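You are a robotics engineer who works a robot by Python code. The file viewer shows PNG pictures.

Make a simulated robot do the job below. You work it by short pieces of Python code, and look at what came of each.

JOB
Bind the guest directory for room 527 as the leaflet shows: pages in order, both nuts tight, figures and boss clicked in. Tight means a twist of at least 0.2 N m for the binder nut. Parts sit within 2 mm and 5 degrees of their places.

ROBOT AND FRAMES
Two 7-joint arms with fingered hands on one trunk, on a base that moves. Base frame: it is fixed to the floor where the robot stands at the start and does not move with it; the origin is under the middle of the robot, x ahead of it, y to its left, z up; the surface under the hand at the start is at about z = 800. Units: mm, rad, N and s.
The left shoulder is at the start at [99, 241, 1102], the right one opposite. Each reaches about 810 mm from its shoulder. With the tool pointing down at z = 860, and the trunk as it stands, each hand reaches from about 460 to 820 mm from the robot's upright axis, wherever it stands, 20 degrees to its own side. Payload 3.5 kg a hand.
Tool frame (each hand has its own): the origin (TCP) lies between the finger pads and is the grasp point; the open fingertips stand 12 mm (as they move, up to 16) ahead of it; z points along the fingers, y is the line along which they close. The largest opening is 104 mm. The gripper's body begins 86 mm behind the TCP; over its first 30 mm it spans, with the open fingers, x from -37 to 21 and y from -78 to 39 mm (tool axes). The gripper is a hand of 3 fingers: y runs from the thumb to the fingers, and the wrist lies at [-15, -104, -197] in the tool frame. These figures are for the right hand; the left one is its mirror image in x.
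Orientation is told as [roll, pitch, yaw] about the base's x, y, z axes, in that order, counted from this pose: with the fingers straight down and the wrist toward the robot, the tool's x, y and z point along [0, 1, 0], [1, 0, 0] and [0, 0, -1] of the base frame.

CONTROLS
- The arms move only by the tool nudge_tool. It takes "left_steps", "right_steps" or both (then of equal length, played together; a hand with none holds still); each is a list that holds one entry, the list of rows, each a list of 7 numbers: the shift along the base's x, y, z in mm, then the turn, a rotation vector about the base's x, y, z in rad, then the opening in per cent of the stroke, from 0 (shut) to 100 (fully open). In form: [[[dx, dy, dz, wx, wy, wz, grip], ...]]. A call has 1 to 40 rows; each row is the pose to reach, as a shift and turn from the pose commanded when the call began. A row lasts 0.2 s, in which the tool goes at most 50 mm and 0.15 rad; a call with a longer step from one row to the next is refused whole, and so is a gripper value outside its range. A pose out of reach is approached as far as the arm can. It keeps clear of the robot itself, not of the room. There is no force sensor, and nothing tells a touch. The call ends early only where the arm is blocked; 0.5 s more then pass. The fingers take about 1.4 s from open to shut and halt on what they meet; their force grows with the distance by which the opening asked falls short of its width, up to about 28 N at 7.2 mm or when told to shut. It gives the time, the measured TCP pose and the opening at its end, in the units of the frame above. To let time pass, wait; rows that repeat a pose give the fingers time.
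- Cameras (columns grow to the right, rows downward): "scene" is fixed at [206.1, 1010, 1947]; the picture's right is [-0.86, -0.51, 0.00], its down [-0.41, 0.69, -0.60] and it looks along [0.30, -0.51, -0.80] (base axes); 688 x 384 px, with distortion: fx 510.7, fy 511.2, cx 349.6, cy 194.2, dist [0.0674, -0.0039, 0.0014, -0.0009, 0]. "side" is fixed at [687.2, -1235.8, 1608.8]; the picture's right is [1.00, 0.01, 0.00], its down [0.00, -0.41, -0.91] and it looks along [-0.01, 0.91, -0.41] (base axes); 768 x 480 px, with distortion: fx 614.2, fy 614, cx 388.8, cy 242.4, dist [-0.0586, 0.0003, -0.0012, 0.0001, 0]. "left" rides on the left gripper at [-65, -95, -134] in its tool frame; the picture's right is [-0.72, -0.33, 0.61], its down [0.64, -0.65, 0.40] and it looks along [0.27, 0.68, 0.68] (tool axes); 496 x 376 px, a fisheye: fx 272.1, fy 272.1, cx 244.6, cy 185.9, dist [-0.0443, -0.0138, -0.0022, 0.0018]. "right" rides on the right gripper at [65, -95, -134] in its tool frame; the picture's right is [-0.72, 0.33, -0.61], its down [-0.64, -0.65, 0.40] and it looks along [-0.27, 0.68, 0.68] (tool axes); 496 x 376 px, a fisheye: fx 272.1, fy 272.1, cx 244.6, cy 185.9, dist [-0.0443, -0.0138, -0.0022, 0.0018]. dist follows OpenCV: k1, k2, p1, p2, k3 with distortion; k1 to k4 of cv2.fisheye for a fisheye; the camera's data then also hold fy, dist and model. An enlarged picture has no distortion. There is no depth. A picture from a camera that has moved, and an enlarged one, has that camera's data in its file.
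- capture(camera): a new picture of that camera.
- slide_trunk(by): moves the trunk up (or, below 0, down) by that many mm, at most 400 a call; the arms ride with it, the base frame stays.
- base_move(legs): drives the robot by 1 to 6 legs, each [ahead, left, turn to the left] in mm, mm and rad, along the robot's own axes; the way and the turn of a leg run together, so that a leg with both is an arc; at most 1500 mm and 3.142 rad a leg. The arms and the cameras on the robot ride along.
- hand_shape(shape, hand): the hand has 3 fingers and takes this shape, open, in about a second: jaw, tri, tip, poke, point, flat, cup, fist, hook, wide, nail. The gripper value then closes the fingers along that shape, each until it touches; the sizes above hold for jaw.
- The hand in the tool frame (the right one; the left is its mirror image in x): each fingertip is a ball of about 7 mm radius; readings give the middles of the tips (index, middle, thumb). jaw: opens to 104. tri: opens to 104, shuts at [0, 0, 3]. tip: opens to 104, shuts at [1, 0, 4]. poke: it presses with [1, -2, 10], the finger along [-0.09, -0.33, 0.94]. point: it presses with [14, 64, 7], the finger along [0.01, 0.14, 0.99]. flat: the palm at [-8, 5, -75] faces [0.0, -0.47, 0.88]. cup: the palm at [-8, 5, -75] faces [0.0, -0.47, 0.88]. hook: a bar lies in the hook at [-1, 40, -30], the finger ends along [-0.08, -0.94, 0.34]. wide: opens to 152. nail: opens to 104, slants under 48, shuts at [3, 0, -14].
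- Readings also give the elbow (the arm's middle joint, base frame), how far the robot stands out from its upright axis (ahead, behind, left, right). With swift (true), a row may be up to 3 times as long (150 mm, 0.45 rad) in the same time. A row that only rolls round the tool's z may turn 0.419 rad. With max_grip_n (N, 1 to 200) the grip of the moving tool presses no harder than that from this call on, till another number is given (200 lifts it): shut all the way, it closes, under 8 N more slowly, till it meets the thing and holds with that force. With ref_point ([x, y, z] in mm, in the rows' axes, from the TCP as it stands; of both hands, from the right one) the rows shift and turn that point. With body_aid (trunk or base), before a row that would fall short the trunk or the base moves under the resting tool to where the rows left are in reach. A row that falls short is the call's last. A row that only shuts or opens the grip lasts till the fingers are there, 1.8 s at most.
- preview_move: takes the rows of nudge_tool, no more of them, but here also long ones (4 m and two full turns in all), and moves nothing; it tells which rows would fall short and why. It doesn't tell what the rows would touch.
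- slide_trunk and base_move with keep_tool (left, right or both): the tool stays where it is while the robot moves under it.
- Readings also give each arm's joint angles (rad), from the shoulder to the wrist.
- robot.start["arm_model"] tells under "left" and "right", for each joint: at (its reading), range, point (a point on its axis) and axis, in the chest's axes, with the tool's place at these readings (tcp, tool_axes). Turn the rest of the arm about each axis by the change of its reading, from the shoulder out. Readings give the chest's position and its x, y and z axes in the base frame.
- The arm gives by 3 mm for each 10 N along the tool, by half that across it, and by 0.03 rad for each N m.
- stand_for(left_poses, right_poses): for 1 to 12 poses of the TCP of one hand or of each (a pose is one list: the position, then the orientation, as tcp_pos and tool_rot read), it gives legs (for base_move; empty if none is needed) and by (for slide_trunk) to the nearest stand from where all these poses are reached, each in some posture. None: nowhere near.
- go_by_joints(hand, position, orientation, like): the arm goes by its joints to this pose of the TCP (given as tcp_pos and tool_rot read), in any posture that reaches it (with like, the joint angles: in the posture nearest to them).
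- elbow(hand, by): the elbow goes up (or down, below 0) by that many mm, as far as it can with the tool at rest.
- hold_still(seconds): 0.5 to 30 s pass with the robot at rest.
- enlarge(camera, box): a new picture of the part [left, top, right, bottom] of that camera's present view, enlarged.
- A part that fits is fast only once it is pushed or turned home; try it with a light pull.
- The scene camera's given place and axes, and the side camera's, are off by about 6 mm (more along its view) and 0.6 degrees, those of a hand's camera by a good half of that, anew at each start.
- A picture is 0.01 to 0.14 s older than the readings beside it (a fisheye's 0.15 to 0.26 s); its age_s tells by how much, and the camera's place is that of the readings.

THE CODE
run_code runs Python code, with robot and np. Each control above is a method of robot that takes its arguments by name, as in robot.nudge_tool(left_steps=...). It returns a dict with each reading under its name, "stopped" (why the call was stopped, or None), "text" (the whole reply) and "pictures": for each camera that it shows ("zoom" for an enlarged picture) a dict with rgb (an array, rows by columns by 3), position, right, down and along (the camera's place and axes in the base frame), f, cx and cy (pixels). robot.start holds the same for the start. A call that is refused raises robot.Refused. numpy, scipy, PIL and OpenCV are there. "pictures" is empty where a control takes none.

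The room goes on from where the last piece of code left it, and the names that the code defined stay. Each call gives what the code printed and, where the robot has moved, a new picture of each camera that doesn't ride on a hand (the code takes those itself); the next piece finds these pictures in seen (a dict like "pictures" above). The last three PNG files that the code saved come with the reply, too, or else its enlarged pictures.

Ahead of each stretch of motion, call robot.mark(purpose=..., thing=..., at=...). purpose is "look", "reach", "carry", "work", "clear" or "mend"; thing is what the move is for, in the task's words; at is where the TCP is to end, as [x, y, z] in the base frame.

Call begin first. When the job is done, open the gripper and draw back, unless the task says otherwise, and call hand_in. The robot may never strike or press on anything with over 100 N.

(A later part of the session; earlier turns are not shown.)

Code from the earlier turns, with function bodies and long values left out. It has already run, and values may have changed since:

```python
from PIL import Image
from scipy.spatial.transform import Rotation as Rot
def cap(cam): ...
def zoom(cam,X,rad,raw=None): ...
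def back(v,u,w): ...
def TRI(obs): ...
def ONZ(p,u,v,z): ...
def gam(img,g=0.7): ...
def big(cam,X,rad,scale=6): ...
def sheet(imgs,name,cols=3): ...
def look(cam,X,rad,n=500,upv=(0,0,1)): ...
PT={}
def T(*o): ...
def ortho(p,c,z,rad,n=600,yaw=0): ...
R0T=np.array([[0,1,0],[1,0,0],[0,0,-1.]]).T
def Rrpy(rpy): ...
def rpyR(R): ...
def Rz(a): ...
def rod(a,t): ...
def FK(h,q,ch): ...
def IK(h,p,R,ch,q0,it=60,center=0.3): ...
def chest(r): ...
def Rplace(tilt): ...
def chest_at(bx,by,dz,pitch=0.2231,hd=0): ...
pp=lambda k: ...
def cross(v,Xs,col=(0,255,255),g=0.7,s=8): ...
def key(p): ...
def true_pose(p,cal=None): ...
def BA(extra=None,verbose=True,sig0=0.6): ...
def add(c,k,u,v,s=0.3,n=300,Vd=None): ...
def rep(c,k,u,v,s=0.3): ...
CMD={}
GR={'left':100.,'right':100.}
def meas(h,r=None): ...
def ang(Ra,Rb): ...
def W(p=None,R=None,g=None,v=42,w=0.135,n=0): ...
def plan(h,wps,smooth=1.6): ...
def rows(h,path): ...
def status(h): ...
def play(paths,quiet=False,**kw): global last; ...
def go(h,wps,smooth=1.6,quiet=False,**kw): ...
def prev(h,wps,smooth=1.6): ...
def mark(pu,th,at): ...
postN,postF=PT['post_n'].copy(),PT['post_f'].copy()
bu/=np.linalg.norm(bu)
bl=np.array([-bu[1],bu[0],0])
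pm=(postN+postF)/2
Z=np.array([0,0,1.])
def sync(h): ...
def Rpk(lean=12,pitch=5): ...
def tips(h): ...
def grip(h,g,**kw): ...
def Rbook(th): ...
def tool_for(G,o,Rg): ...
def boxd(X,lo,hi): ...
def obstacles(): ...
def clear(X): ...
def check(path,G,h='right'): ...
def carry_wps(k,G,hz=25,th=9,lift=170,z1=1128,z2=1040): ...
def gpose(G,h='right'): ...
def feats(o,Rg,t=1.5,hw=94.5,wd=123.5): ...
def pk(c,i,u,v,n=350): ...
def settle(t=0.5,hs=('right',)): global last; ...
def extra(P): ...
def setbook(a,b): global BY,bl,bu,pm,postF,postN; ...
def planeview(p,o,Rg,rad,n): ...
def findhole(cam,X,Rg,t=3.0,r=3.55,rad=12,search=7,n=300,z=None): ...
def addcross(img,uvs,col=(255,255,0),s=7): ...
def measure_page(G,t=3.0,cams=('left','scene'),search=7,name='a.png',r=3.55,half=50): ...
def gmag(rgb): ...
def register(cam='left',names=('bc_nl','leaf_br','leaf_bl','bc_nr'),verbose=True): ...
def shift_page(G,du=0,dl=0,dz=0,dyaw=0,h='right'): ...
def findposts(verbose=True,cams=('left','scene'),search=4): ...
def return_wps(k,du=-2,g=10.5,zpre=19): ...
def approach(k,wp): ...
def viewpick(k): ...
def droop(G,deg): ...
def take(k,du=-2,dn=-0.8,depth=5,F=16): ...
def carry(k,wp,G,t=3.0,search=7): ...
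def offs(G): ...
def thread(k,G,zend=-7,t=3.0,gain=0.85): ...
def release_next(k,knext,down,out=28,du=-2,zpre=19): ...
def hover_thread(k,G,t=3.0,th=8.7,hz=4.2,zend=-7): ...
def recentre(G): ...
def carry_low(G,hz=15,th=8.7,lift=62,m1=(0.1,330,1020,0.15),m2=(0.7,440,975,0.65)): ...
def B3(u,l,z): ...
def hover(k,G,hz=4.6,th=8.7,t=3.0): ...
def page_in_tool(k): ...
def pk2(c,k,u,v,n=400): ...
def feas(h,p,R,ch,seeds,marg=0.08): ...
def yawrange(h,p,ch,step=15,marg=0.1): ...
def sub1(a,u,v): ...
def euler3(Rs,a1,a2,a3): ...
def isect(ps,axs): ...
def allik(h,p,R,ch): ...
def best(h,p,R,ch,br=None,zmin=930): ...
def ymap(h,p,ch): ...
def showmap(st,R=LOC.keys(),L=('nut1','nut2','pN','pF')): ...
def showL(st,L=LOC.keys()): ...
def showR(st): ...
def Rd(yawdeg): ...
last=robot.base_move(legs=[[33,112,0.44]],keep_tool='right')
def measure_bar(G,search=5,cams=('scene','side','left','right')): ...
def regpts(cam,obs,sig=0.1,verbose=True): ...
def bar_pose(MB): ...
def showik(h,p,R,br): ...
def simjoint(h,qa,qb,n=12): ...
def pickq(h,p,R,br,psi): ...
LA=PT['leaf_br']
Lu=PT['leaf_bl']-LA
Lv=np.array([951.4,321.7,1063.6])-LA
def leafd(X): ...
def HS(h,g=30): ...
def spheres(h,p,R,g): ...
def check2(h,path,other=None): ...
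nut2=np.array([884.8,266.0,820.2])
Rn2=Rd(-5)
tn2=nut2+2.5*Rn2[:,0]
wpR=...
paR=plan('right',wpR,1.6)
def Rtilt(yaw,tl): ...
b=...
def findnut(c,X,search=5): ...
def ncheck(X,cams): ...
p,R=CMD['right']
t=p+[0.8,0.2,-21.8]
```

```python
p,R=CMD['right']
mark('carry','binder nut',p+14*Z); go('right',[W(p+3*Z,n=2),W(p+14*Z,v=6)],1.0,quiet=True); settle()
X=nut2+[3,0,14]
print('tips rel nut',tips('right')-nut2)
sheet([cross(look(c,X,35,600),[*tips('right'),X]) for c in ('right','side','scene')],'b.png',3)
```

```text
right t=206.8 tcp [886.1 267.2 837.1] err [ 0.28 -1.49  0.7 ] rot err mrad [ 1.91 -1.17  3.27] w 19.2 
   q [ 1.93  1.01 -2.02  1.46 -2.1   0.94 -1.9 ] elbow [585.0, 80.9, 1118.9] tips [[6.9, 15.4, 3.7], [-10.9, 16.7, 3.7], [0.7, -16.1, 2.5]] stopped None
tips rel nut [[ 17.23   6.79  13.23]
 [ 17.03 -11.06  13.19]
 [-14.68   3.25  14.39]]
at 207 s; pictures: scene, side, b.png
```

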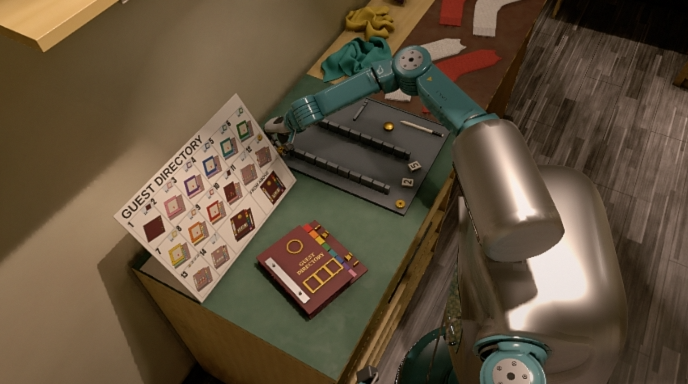

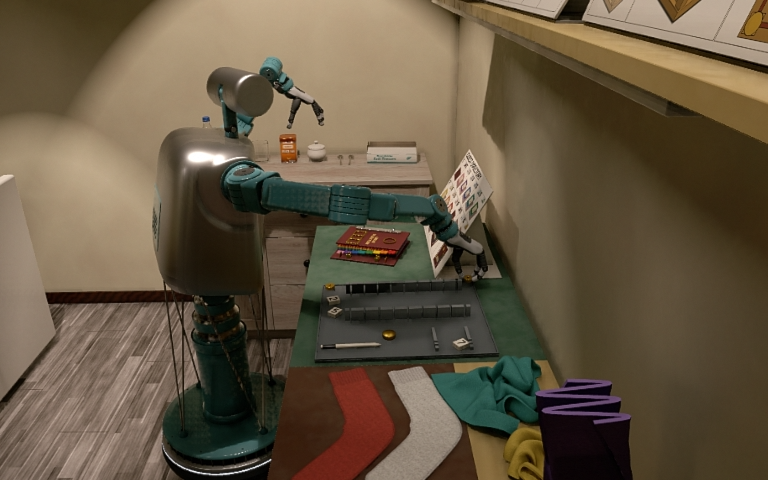

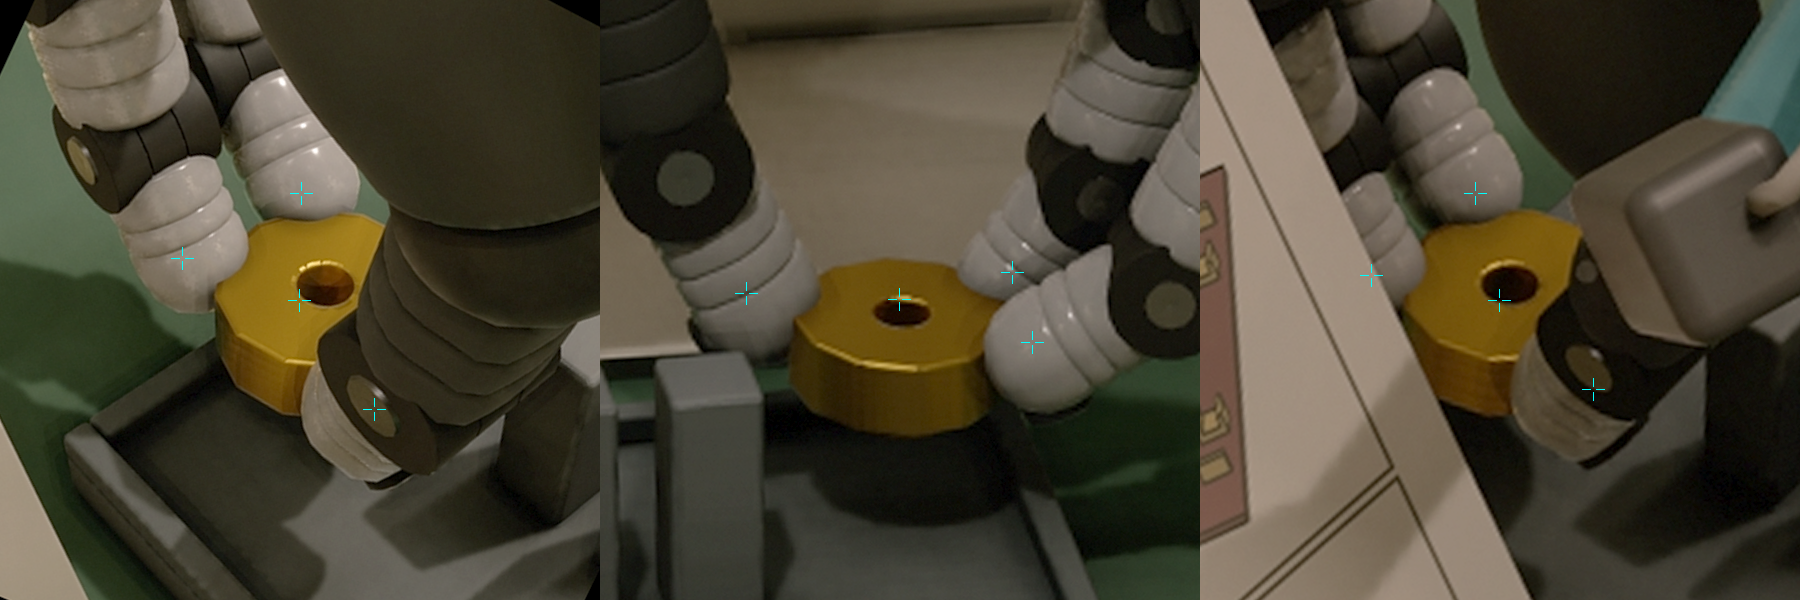

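```python
import inspect
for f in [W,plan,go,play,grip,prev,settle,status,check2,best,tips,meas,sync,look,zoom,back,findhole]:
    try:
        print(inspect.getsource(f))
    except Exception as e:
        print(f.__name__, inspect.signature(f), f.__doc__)
print(CMD, GR)
print(last.keys())
```

```text
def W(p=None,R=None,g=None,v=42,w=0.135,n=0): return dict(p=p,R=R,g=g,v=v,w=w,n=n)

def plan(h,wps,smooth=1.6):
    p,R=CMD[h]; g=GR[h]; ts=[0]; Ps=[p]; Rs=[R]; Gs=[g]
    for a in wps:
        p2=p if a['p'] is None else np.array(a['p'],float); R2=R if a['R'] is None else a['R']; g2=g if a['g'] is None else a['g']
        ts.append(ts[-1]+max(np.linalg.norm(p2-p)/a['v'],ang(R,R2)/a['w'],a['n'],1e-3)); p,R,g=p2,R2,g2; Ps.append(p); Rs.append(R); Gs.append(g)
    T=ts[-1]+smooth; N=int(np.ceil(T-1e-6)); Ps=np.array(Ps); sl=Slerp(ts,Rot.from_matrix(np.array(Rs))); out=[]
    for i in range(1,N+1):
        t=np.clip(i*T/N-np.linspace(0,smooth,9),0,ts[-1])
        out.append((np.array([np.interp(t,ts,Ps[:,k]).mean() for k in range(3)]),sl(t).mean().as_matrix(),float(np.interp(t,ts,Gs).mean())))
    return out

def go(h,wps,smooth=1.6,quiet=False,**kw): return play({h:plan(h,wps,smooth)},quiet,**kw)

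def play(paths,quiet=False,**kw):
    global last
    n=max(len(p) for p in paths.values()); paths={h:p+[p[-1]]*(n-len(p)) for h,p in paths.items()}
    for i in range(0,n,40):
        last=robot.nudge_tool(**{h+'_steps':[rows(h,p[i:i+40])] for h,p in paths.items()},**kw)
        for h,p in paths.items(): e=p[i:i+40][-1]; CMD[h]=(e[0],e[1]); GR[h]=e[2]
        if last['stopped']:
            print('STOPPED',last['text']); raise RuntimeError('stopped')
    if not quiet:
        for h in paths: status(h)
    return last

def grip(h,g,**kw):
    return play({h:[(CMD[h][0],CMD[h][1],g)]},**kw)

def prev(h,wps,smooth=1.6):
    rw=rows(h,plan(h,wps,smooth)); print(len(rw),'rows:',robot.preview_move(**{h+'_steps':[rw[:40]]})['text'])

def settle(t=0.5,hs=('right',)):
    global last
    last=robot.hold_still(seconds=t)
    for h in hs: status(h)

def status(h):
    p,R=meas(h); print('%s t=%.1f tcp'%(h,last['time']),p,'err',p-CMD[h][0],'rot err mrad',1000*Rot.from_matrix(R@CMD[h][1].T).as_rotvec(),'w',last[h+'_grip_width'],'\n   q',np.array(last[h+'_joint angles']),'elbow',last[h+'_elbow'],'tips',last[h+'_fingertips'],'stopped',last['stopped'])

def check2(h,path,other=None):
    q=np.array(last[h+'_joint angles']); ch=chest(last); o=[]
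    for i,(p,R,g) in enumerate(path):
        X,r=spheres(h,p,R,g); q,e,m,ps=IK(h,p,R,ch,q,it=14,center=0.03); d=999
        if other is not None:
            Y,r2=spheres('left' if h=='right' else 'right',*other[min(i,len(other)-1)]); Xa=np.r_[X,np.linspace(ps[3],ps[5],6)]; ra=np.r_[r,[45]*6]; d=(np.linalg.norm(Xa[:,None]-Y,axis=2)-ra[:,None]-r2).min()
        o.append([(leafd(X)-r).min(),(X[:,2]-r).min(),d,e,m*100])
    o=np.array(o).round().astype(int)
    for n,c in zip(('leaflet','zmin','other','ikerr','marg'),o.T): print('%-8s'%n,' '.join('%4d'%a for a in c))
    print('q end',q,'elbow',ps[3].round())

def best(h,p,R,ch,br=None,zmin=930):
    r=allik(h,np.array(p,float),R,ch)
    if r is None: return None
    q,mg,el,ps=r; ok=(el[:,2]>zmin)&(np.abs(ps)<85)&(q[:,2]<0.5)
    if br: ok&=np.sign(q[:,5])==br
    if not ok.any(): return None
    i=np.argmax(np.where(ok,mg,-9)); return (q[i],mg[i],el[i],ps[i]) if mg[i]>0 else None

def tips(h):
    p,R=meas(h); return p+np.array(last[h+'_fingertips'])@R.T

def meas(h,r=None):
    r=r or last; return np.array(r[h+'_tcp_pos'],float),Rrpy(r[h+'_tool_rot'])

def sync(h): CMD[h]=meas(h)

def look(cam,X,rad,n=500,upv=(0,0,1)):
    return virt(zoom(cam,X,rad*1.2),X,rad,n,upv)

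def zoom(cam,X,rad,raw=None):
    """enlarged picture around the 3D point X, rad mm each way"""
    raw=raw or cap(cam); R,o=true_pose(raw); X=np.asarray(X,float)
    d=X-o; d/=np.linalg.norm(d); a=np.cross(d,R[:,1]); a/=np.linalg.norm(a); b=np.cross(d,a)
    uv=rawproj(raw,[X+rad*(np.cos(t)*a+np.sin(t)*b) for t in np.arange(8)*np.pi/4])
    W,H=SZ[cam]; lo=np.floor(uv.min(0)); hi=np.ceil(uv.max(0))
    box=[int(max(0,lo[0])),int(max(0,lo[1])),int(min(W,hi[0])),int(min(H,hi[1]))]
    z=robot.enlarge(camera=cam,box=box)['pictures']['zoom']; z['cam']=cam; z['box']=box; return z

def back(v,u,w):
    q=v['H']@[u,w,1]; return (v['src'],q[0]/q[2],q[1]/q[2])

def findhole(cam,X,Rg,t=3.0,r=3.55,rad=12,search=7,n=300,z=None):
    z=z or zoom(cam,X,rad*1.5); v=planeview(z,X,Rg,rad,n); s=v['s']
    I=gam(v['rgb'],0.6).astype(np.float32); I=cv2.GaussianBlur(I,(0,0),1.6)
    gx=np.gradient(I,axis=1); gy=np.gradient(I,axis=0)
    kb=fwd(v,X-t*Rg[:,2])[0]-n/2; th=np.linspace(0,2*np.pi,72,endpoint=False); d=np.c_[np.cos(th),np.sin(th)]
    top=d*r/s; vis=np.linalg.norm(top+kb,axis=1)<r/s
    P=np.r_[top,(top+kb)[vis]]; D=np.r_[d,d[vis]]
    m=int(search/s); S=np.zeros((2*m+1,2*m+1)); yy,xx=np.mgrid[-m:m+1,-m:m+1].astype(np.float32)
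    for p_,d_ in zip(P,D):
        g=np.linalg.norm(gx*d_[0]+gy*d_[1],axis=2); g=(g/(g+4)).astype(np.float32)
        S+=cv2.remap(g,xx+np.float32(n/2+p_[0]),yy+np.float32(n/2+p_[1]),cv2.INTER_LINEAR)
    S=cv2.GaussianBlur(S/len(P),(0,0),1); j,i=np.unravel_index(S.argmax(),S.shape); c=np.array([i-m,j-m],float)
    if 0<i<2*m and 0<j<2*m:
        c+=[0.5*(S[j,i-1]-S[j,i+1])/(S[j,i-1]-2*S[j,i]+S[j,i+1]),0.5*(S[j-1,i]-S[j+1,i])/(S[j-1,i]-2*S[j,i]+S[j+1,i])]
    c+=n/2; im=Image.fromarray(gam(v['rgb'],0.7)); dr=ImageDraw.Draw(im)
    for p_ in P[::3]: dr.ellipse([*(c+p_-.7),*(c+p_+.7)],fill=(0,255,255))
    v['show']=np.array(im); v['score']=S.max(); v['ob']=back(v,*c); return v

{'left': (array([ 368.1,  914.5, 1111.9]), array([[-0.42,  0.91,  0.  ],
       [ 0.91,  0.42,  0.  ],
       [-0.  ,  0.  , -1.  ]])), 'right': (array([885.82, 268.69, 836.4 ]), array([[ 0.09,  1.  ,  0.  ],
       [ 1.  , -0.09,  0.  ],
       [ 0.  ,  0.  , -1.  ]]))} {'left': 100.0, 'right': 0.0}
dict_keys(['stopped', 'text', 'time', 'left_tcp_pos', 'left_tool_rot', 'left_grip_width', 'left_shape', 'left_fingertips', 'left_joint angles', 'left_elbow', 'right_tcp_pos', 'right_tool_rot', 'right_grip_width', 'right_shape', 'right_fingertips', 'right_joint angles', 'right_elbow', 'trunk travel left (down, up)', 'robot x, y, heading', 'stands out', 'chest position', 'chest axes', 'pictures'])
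at 207 s; pictures: none, as the robot has not moved
```

```python
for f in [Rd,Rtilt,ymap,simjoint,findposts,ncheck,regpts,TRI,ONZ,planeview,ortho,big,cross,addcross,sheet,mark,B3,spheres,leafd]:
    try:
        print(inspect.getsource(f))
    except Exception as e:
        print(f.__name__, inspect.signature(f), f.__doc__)
a=cap('scene'); b=cap('side'); c=cap('right'); d=cap('left')
sheet([a['rgb'],b['rgb'],c['rgb'],d['rgb']],'all.png',2)
```

```text
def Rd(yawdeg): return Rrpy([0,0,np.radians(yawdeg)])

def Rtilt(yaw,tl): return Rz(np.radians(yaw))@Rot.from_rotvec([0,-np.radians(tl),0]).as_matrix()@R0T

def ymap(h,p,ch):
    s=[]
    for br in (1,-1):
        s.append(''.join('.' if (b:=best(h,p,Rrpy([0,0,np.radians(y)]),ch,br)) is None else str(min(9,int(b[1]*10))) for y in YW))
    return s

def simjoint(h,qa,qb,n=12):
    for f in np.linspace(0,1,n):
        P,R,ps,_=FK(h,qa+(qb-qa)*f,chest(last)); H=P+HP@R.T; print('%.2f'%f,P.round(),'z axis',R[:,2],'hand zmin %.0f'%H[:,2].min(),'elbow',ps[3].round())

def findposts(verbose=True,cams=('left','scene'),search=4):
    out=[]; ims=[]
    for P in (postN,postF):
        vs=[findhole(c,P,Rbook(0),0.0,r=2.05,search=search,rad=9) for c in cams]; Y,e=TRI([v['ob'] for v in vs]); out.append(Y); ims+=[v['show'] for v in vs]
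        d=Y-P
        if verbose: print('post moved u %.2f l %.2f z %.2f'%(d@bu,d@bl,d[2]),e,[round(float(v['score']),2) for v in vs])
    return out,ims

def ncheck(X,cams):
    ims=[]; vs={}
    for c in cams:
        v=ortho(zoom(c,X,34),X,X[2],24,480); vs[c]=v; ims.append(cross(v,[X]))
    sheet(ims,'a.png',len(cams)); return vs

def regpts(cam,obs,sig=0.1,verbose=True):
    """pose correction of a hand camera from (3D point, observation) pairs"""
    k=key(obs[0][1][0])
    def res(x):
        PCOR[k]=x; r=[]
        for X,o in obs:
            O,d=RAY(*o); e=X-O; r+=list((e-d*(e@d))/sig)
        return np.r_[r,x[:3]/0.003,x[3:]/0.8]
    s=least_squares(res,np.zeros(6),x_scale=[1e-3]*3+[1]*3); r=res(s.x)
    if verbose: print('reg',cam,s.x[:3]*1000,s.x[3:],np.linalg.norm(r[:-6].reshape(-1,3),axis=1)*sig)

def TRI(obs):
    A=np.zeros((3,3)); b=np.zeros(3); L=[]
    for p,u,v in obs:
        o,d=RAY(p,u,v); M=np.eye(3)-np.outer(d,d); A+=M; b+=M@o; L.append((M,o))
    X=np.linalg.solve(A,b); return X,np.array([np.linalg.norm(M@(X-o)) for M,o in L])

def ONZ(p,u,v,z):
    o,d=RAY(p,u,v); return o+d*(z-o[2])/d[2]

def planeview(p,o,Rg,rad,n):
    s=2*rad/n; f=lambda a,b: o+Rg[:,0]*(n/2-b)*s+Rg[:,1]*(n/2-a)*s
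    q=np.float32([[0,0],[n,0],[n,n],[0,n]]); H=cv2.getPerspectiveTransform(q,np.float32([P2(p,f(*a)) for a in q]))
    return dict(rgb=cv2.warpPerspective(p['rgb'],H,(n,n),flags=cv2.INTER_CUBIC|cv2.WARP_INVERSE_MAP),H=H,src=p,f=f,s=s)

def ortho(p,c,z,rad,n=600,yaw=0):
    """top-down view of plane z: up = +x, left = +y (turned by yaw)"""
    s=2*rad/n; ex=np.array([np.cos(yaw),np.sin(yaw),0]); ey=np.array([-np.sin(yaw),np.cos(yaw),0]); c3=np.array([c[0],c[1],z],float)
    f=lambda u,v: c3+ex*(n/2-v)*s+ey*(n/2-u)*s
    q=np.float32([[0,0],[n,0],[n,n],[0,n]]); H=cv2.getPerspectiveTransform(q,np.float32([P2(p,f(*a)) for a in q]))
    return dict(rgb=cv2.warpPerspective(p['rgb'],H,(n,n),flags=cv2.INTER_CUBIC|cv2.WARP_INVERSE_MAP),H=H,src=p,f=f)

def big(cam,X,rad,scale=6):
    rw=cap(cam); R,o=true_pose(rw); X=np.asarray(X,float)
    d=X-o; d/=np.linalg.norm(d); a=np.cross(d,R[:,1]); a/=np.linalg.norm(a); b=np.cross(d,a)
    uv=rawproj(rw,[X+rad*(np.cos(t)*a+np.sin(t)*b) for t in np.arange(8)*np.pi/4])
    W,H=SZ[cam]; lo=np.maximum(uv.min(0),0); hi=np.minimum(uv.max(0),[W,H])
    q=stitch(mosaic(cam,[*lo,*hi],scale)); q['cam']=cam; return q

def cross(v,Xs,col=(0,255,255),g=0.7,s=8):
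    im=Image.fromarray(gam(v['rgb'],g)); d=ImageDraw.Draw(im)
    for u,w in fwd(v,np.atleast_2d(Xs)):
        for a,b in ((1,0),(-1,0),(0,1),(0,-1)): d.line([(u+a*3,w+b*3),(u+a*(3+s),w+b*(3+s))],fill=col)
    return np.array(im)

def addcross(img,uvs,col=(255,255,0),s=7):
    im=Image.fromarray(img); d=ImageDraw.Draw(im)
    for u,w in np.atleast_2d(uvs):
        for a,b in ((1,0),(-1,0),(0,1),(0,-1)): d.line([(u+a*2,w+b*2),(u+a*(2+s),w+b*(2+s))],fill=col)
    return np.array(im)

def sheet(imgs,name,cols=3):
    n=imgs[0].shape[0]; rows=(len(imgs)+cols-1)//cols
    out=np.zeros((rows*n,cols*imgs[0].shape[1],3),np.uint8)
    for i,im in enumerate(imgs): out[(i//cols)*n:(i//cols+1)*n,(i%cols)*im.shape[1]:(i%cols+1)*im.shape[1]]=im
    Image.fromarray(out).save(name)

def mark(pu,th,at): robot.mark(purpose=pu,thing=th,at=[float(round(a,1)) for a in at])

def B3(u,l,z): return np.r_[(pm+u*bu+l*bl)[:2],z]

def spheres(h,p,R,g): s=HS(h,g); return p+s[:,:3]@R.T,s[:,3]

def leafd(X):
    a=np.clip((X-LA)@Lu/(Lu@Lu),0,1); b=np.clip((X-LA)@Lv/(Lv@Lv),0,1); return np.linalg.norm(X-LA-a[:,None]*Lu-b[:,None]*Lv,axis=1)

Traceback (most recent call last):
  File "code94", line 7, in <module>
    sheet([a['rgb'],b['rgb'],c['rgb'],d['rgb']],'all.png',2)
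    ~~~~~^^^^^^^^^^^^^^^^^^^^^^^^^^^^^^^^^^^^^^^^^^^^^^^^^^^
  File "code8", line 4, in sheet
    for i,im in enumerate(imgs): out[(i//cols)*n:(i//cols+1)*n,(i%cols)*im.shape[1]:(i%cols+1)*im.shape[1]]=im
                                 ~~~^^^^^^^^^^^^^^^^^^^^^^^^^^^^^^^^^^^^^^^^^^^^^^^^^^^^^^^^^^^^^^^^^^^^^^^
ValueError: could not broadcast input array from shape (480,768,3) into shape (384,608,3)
at 207 s; pictures: none, as the robot has not moved
```

```python
Image.fromarray(a['rgb']).resize((1376,768)).save('s.png'); Image.fromarray(b['rgb']).resize((1152,720)).save('d.png'); sheet([c['rgb'],d['rgb']],'h.png',2)
```

```text
at 207 s; pictures: s.png, d.png, h.png
```

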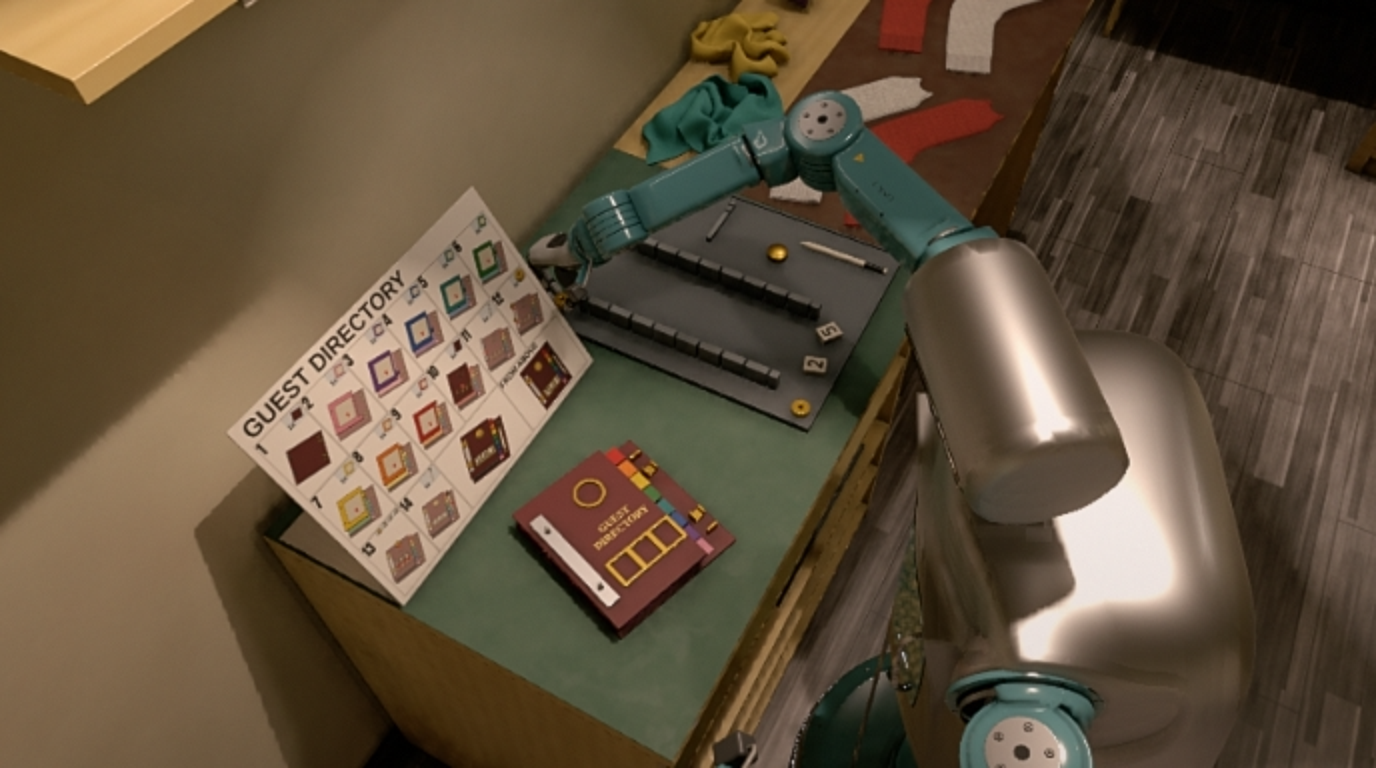

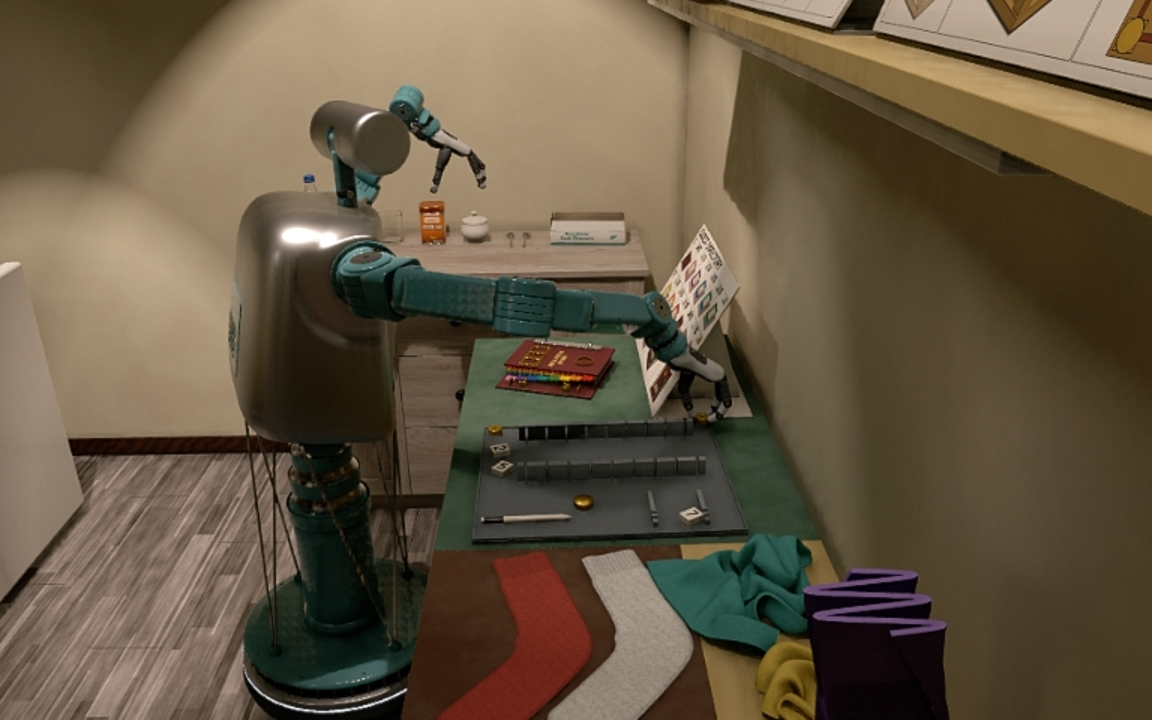

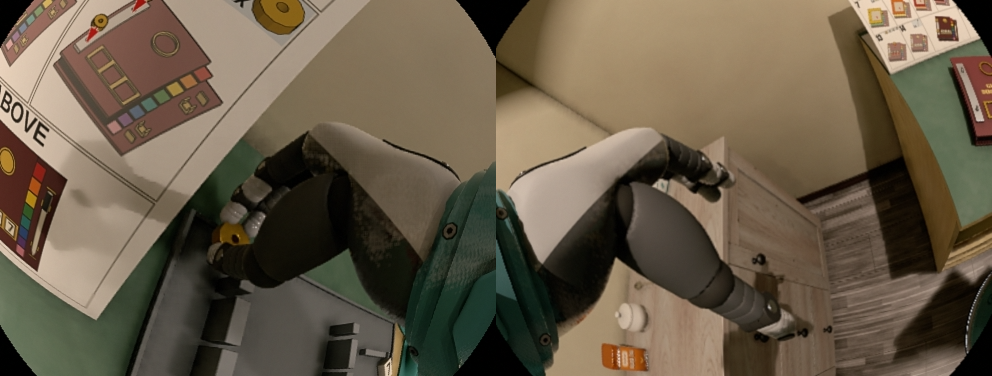

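```python
z1=robot.enlarge(camera='right',box=[40,0,320,170])['pictures']['zoom']
Image.fromarray(z1['rgb']).save('a.png')
z2=robot.enlarge(camera='right',box=[190,180,290,280])['pictures']['zoom']
Image.fromarray(z2['rgb']).save('b.png')
print(postF,postN,pm,bu,bl)
p0,R0=CMD['right']
wps=[W(p0+[0,0,50],v=30),W([755,270,900],Rd(12)),W([690,400,905],Rd(40)),W(postF+[0,0,40],Rd(70))]
check2('right',plan('right',wps,2.0))
prev('right',wps,2.0)
```

```text
[680.63 583.94 849.13] [584.49 611.59 849.14] [632.56 597.77 849.13] [ 0.96 -0.28  0.  ] [0.28 0.96 0.  ]
leaflet    32   32   30   28   44   65   76   90  104  111  112  111  111  111  111
zmin      834  854  873  881  886  889  891  892  893  892  889  886  882  879  878
other     999  999  999  999  999  999  999  999  999  999  999  999  999  999  999
ikerr       0    0    0    0    0    0    0    0    0    0    0    0    0    0    0
marg       59   64   68   72   56   43   36   33   33   36   44   55   43   32   27
q end [ 1.83  0.59 -1.69  1.7  -1.79  0.87 -2.73] elbow [ 620.  205. 1112.]
15 rows: every row is in reach
right fingertips at the last pose, as now bent (base frame): [[680.0, 599.0, 886.0], [696.0, 595.0, 886.0], [674.0, 568.0, 887.0]]
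at 207 s; pictures: scene, side, a.png, b.png
```

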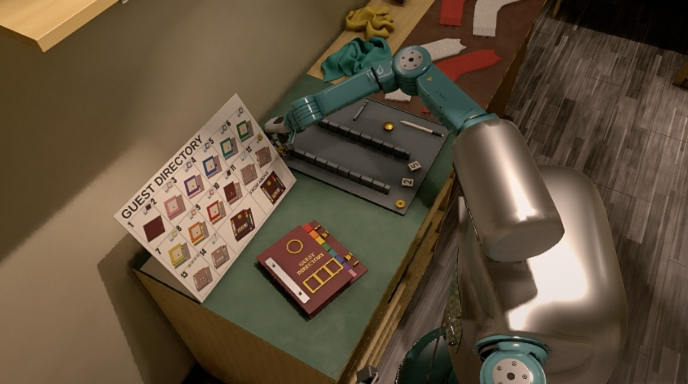

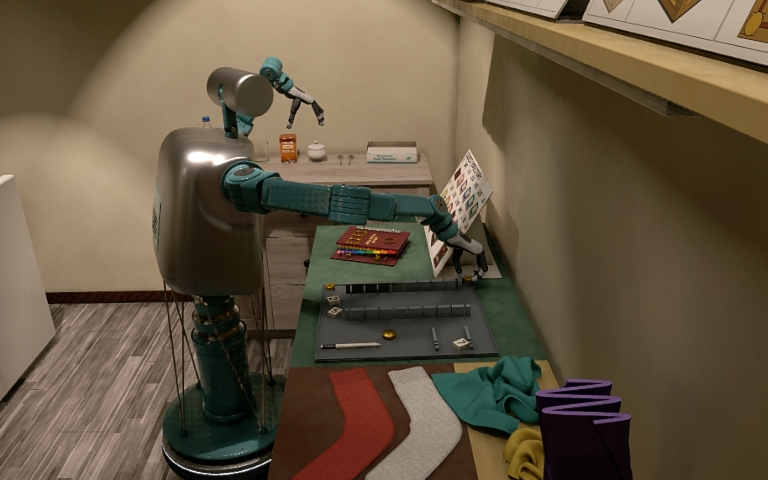

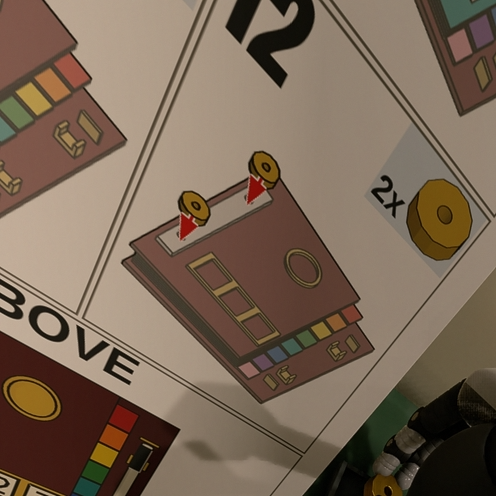

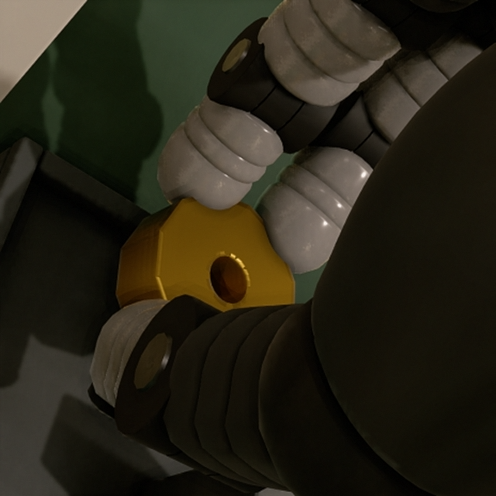

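```python
NO=np.array([-3,1.5,3.0])
Rg=Rd(70); tgt=postF+[0,0,12+7]-Rg@NO
print(tgt)
wps=[W(p0+[0,0,50],v=28),W([755,275,900],Rd(12)),W([690,400,900],Rd(40)),W(tgt+[0,-10,20],Rd(70)),W(tgt,v=14)]
mark('carry','binder nut (far post)',tgt)
go('right',wps,2.0,quiet=True); settle()
X=postF+[0,0,8]
vs={c:look(c,X,30,500) for c in ('right','side','scene','left')}
sheet([cross(vs[c],[postF,postF+[0,0,19]]) for c in vs],'a.png',2)
```

```text
[677.3  583.56 871.13]
right t=211.1 tcp [677.2 583.2 873.4] err [-0.1  -0.36  2.27] rot err mrad [ 0.6  -1.28  3.27] w 18.9 
   q [ 1.99  0.56 -1.94  1.71 -1.74  0.69 -2.66] elbow [619.6, 215.6, 1144.4] tips [[5.0, 14.1, 4.1], [-10.7, 17.2, 3.6], [0.9, -14.9, 2.6]] stopped None
at 211 s; pictures: scene, side, a.png
```

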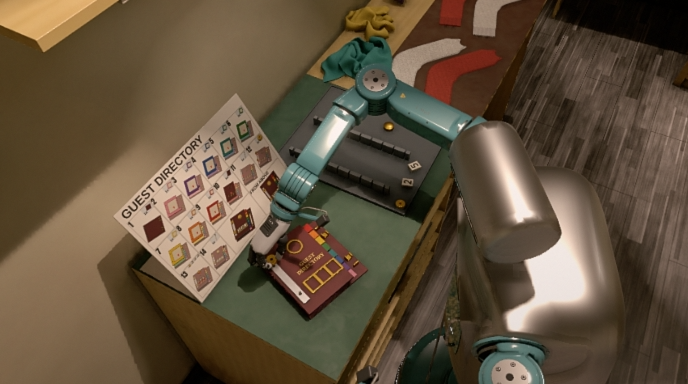

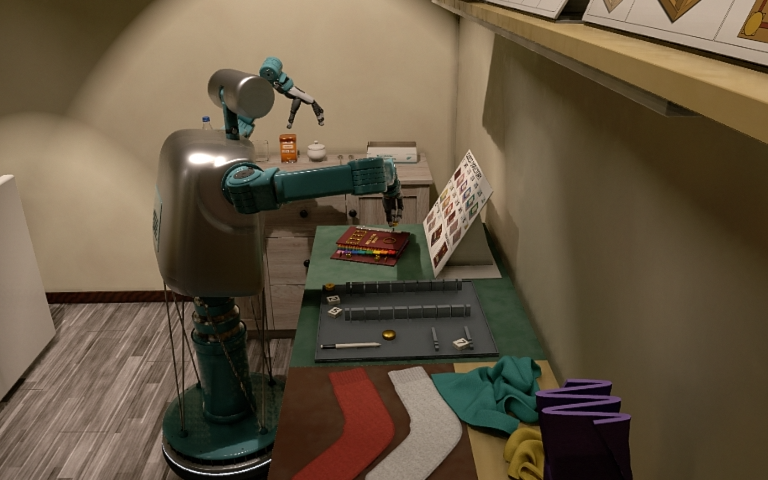

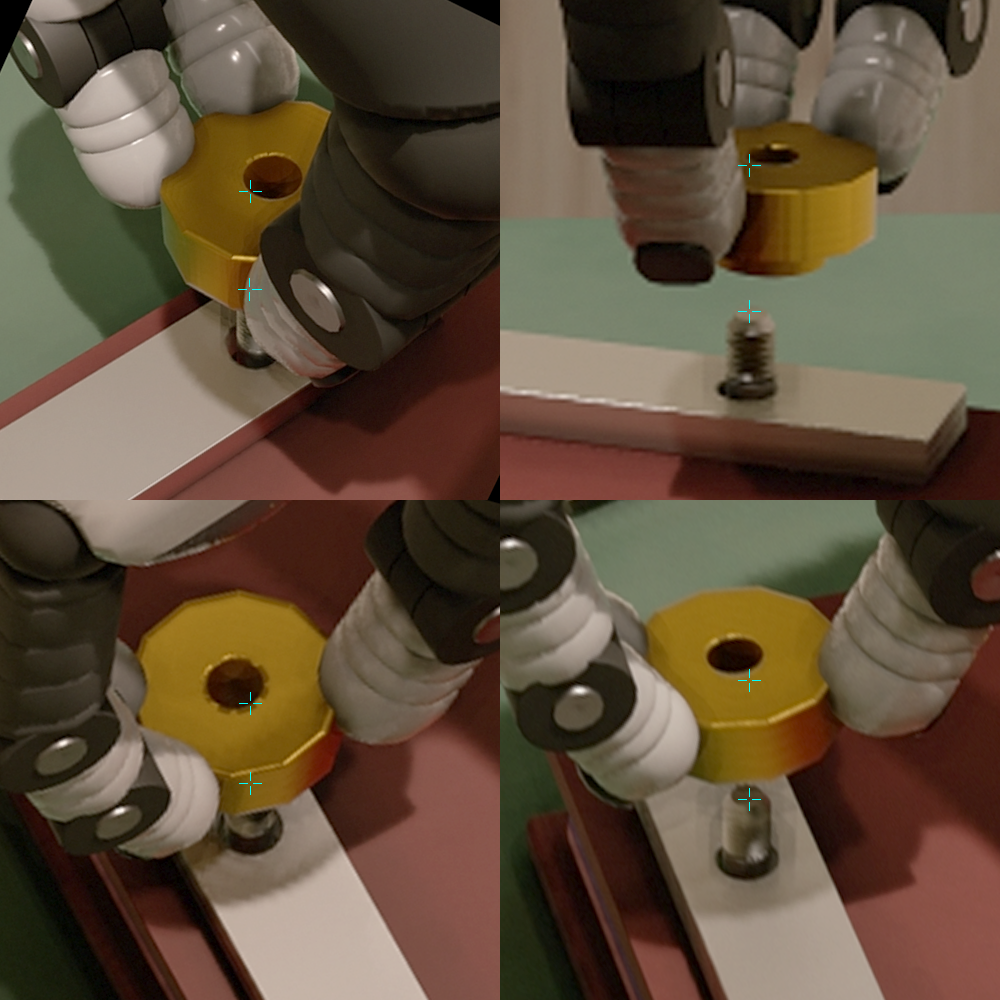

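```python
obs=[back(vs['scene'],235,184),back(vs['side'],274.5,154)]
Y,e=TRI(obs); print(Y,e,Y-postF)
def nutfit(Y0,cams=('scene','side'),name='a.png',search=3):
    v2=[findhole(c,Y0,Rbook(0),0.0,r=3.3,search=search,rad=15,n=450) for c in cams]
    Y,e=TRI([v['ob'] for v in v2]); sheet([v['show'] for v in v2],name,len(cams)); print('hole',Y,e,[round(float(v['score']),2) for v in v2]); return Y,v2
Y,v2=nutfit(Y)
vr=findhole('right',Y,Rbook(0),0.0,r=3.3,search=4,rad=15,n=450); print('right on z',ONZ(*vr['ob'],Y[2]))
vl=findhole('left',Y,Rbook(0),0.0,r=3.3,search=4,rad=15,n=450); print('left on z',ONZ(*vl['ob'],Y[2]))
sheet([vr['show'],vl['show']],'b.png',2)
p,R=meas('right'); print('in tool',R.T@(Y-p),R.T@(Y-CMD['right'][0]))
```

```text
[683.42 584.   869.48] [0.16 0.16] [ 2.78  0.06 20.35]
hole [682.71 583.97 869.41] [0.51 0.51] [0.72, 0.47]
right on z [683.07 582.55 869.41]
left on z [684.15 583.89 869.41]
in tool [-4.91  2.59  4.  ] [-4.94  2.22  1.73]
at 211 s; pictures: a.png, b.png
```

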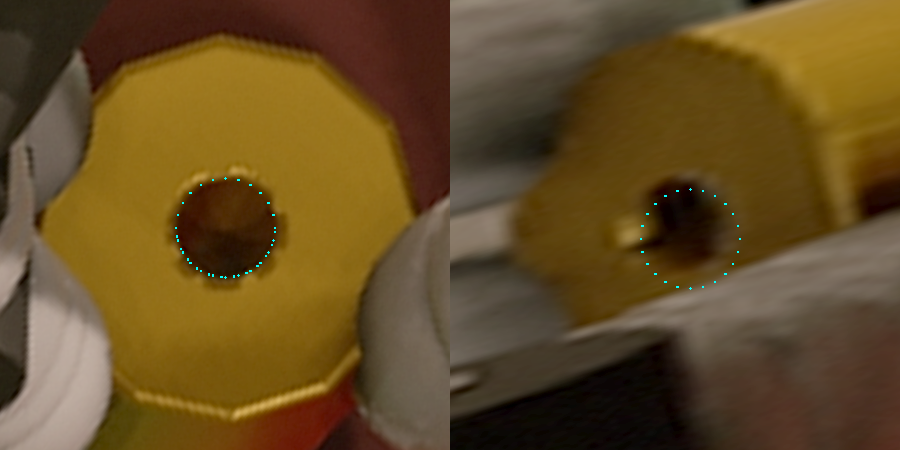

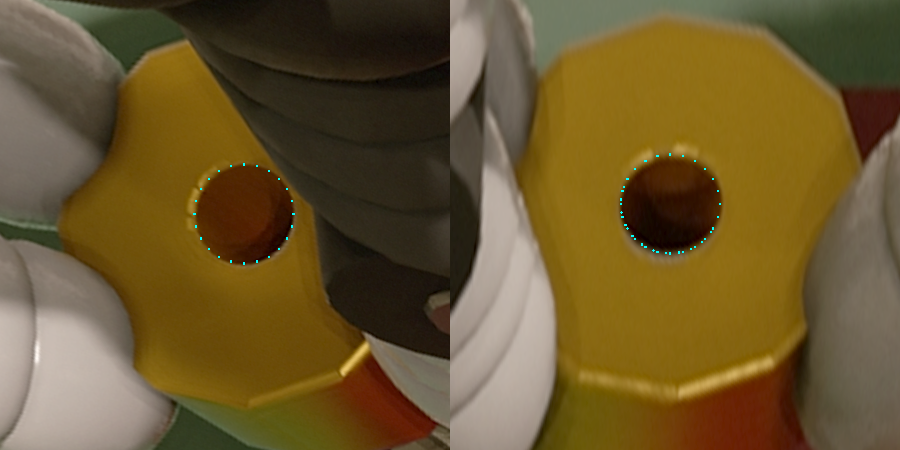

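```python
tgt=CMD['right'][0]+[-2.6,0,-6]
mark('carry','binder nut (far post)',tgt)
go('right',[W(tgt,n=2)],1.0,quiet=True); settle()
def nutview(X,cams=('right','side','scene','left'),rad=30,extra=()):
    global vs
    vs={c:look(c,X+[0,0,3],rad,500) for c in cams}
    sheet([cross(vs[c],[X]+list(extra)) for c in vs],'b.png',2)
Y0=np.r_[postF[:2],863]
Y,v2=nutfit(Y0)
nutview(postF,extra=[Y0])
```

```text
right t=212.5 tcp [675.6 583.2 865.1] err [ 0.9  -0.36 -0.03] rot err mrad [ 0.6  -1.28  1.27] w 17.8 
   q [ 1.98  0.56 -1.95  1.72 -1.76  0.68 -2.63] elbow [619.5, 212.5, 1139.2] tips [[6.5, 15.7, 4.6], [-11.3, 18.0, 4.0], [0.3, -15.5, 2.6]] stopped None
hole [681.47 583.93 861.74] [0.23 0.23] [0.77, 0.54]
at 213 s; pictures: scene, side, a.png, b.png
```

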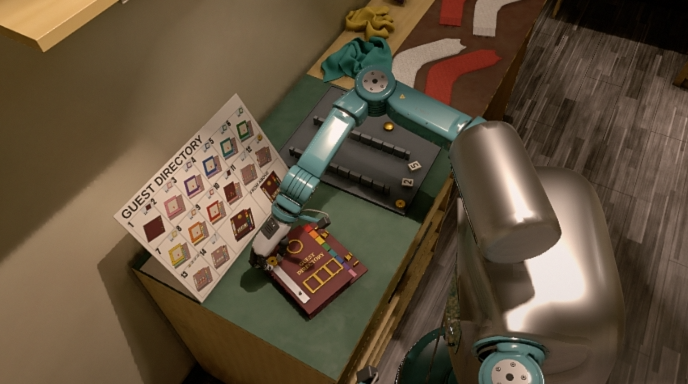

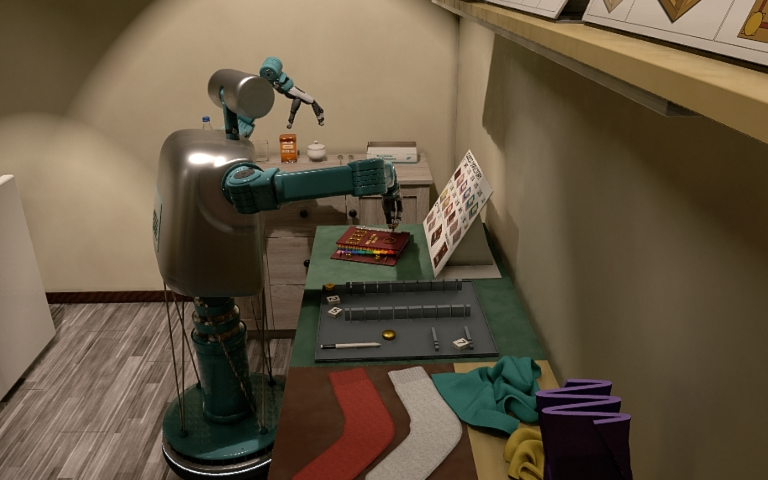

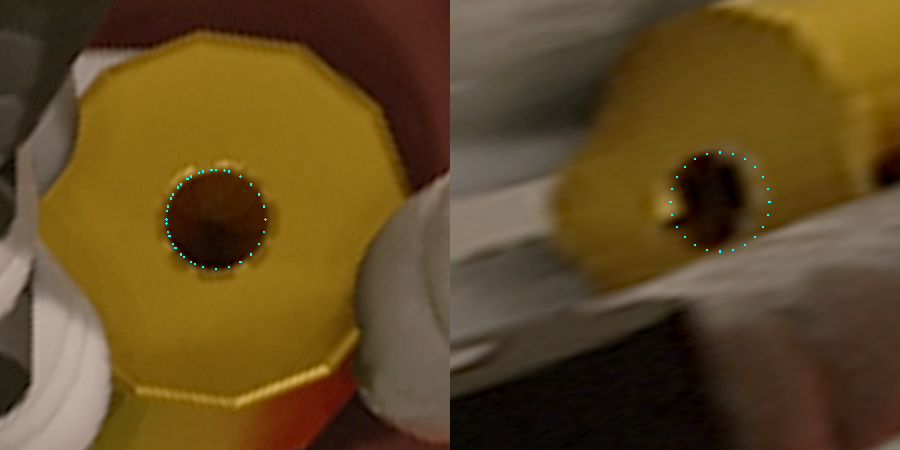

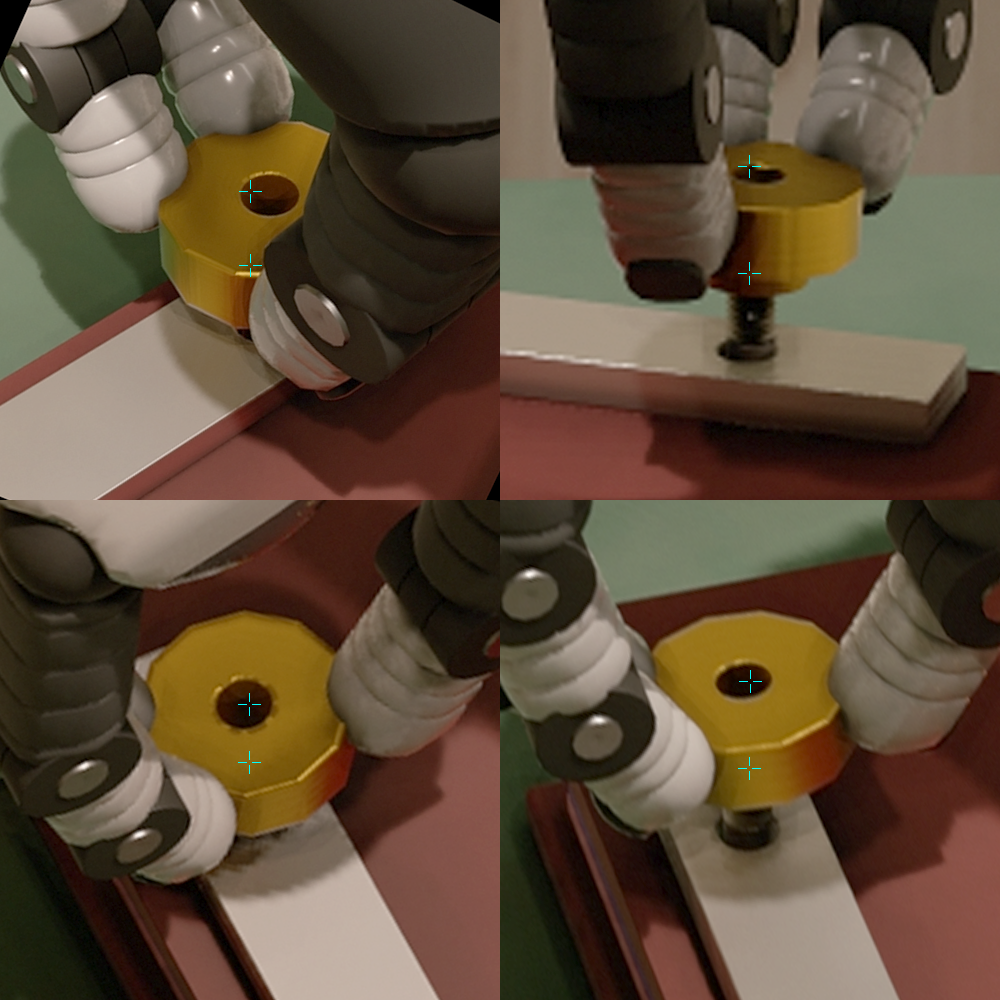

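```python
tgt=CMD['right'][0]+[-0.7,0,-3.5]
mark('carry','binder nut (far post)',tgt)
go('right',[W(CMD['right'][0]+[-0.7,0,-0.5],n=1),W(tgt,n=2)],0.6,quiet=True); settle()
Y0=np.r_[postF[:2],859]
Y,v2=nutfit(Y0)
nutview(postF,extra=[Y0])
```

```text
right t=214.1 tcp [675.  582.4 860.4] err [ 1.   -1.16 -1.23] rot err mrad [ 0.6  -1.28  3.27] w 17.7 
   q [ 1.97  0.56 -1.95  1.72 -1.78  0.67 -2.63] elbow [618.4, 214.3, 1138.8] tips [[6.5, 15.7, 4.6], [-11.3, 18.0, 4.0], [1.5, -14.6, 1.5]] stopped None
hole [680.95 584.2  857.58] [0.02 0.02] [0.76, 0.51]
at 214 s; pictures: scene, side, a.png, b.png
```

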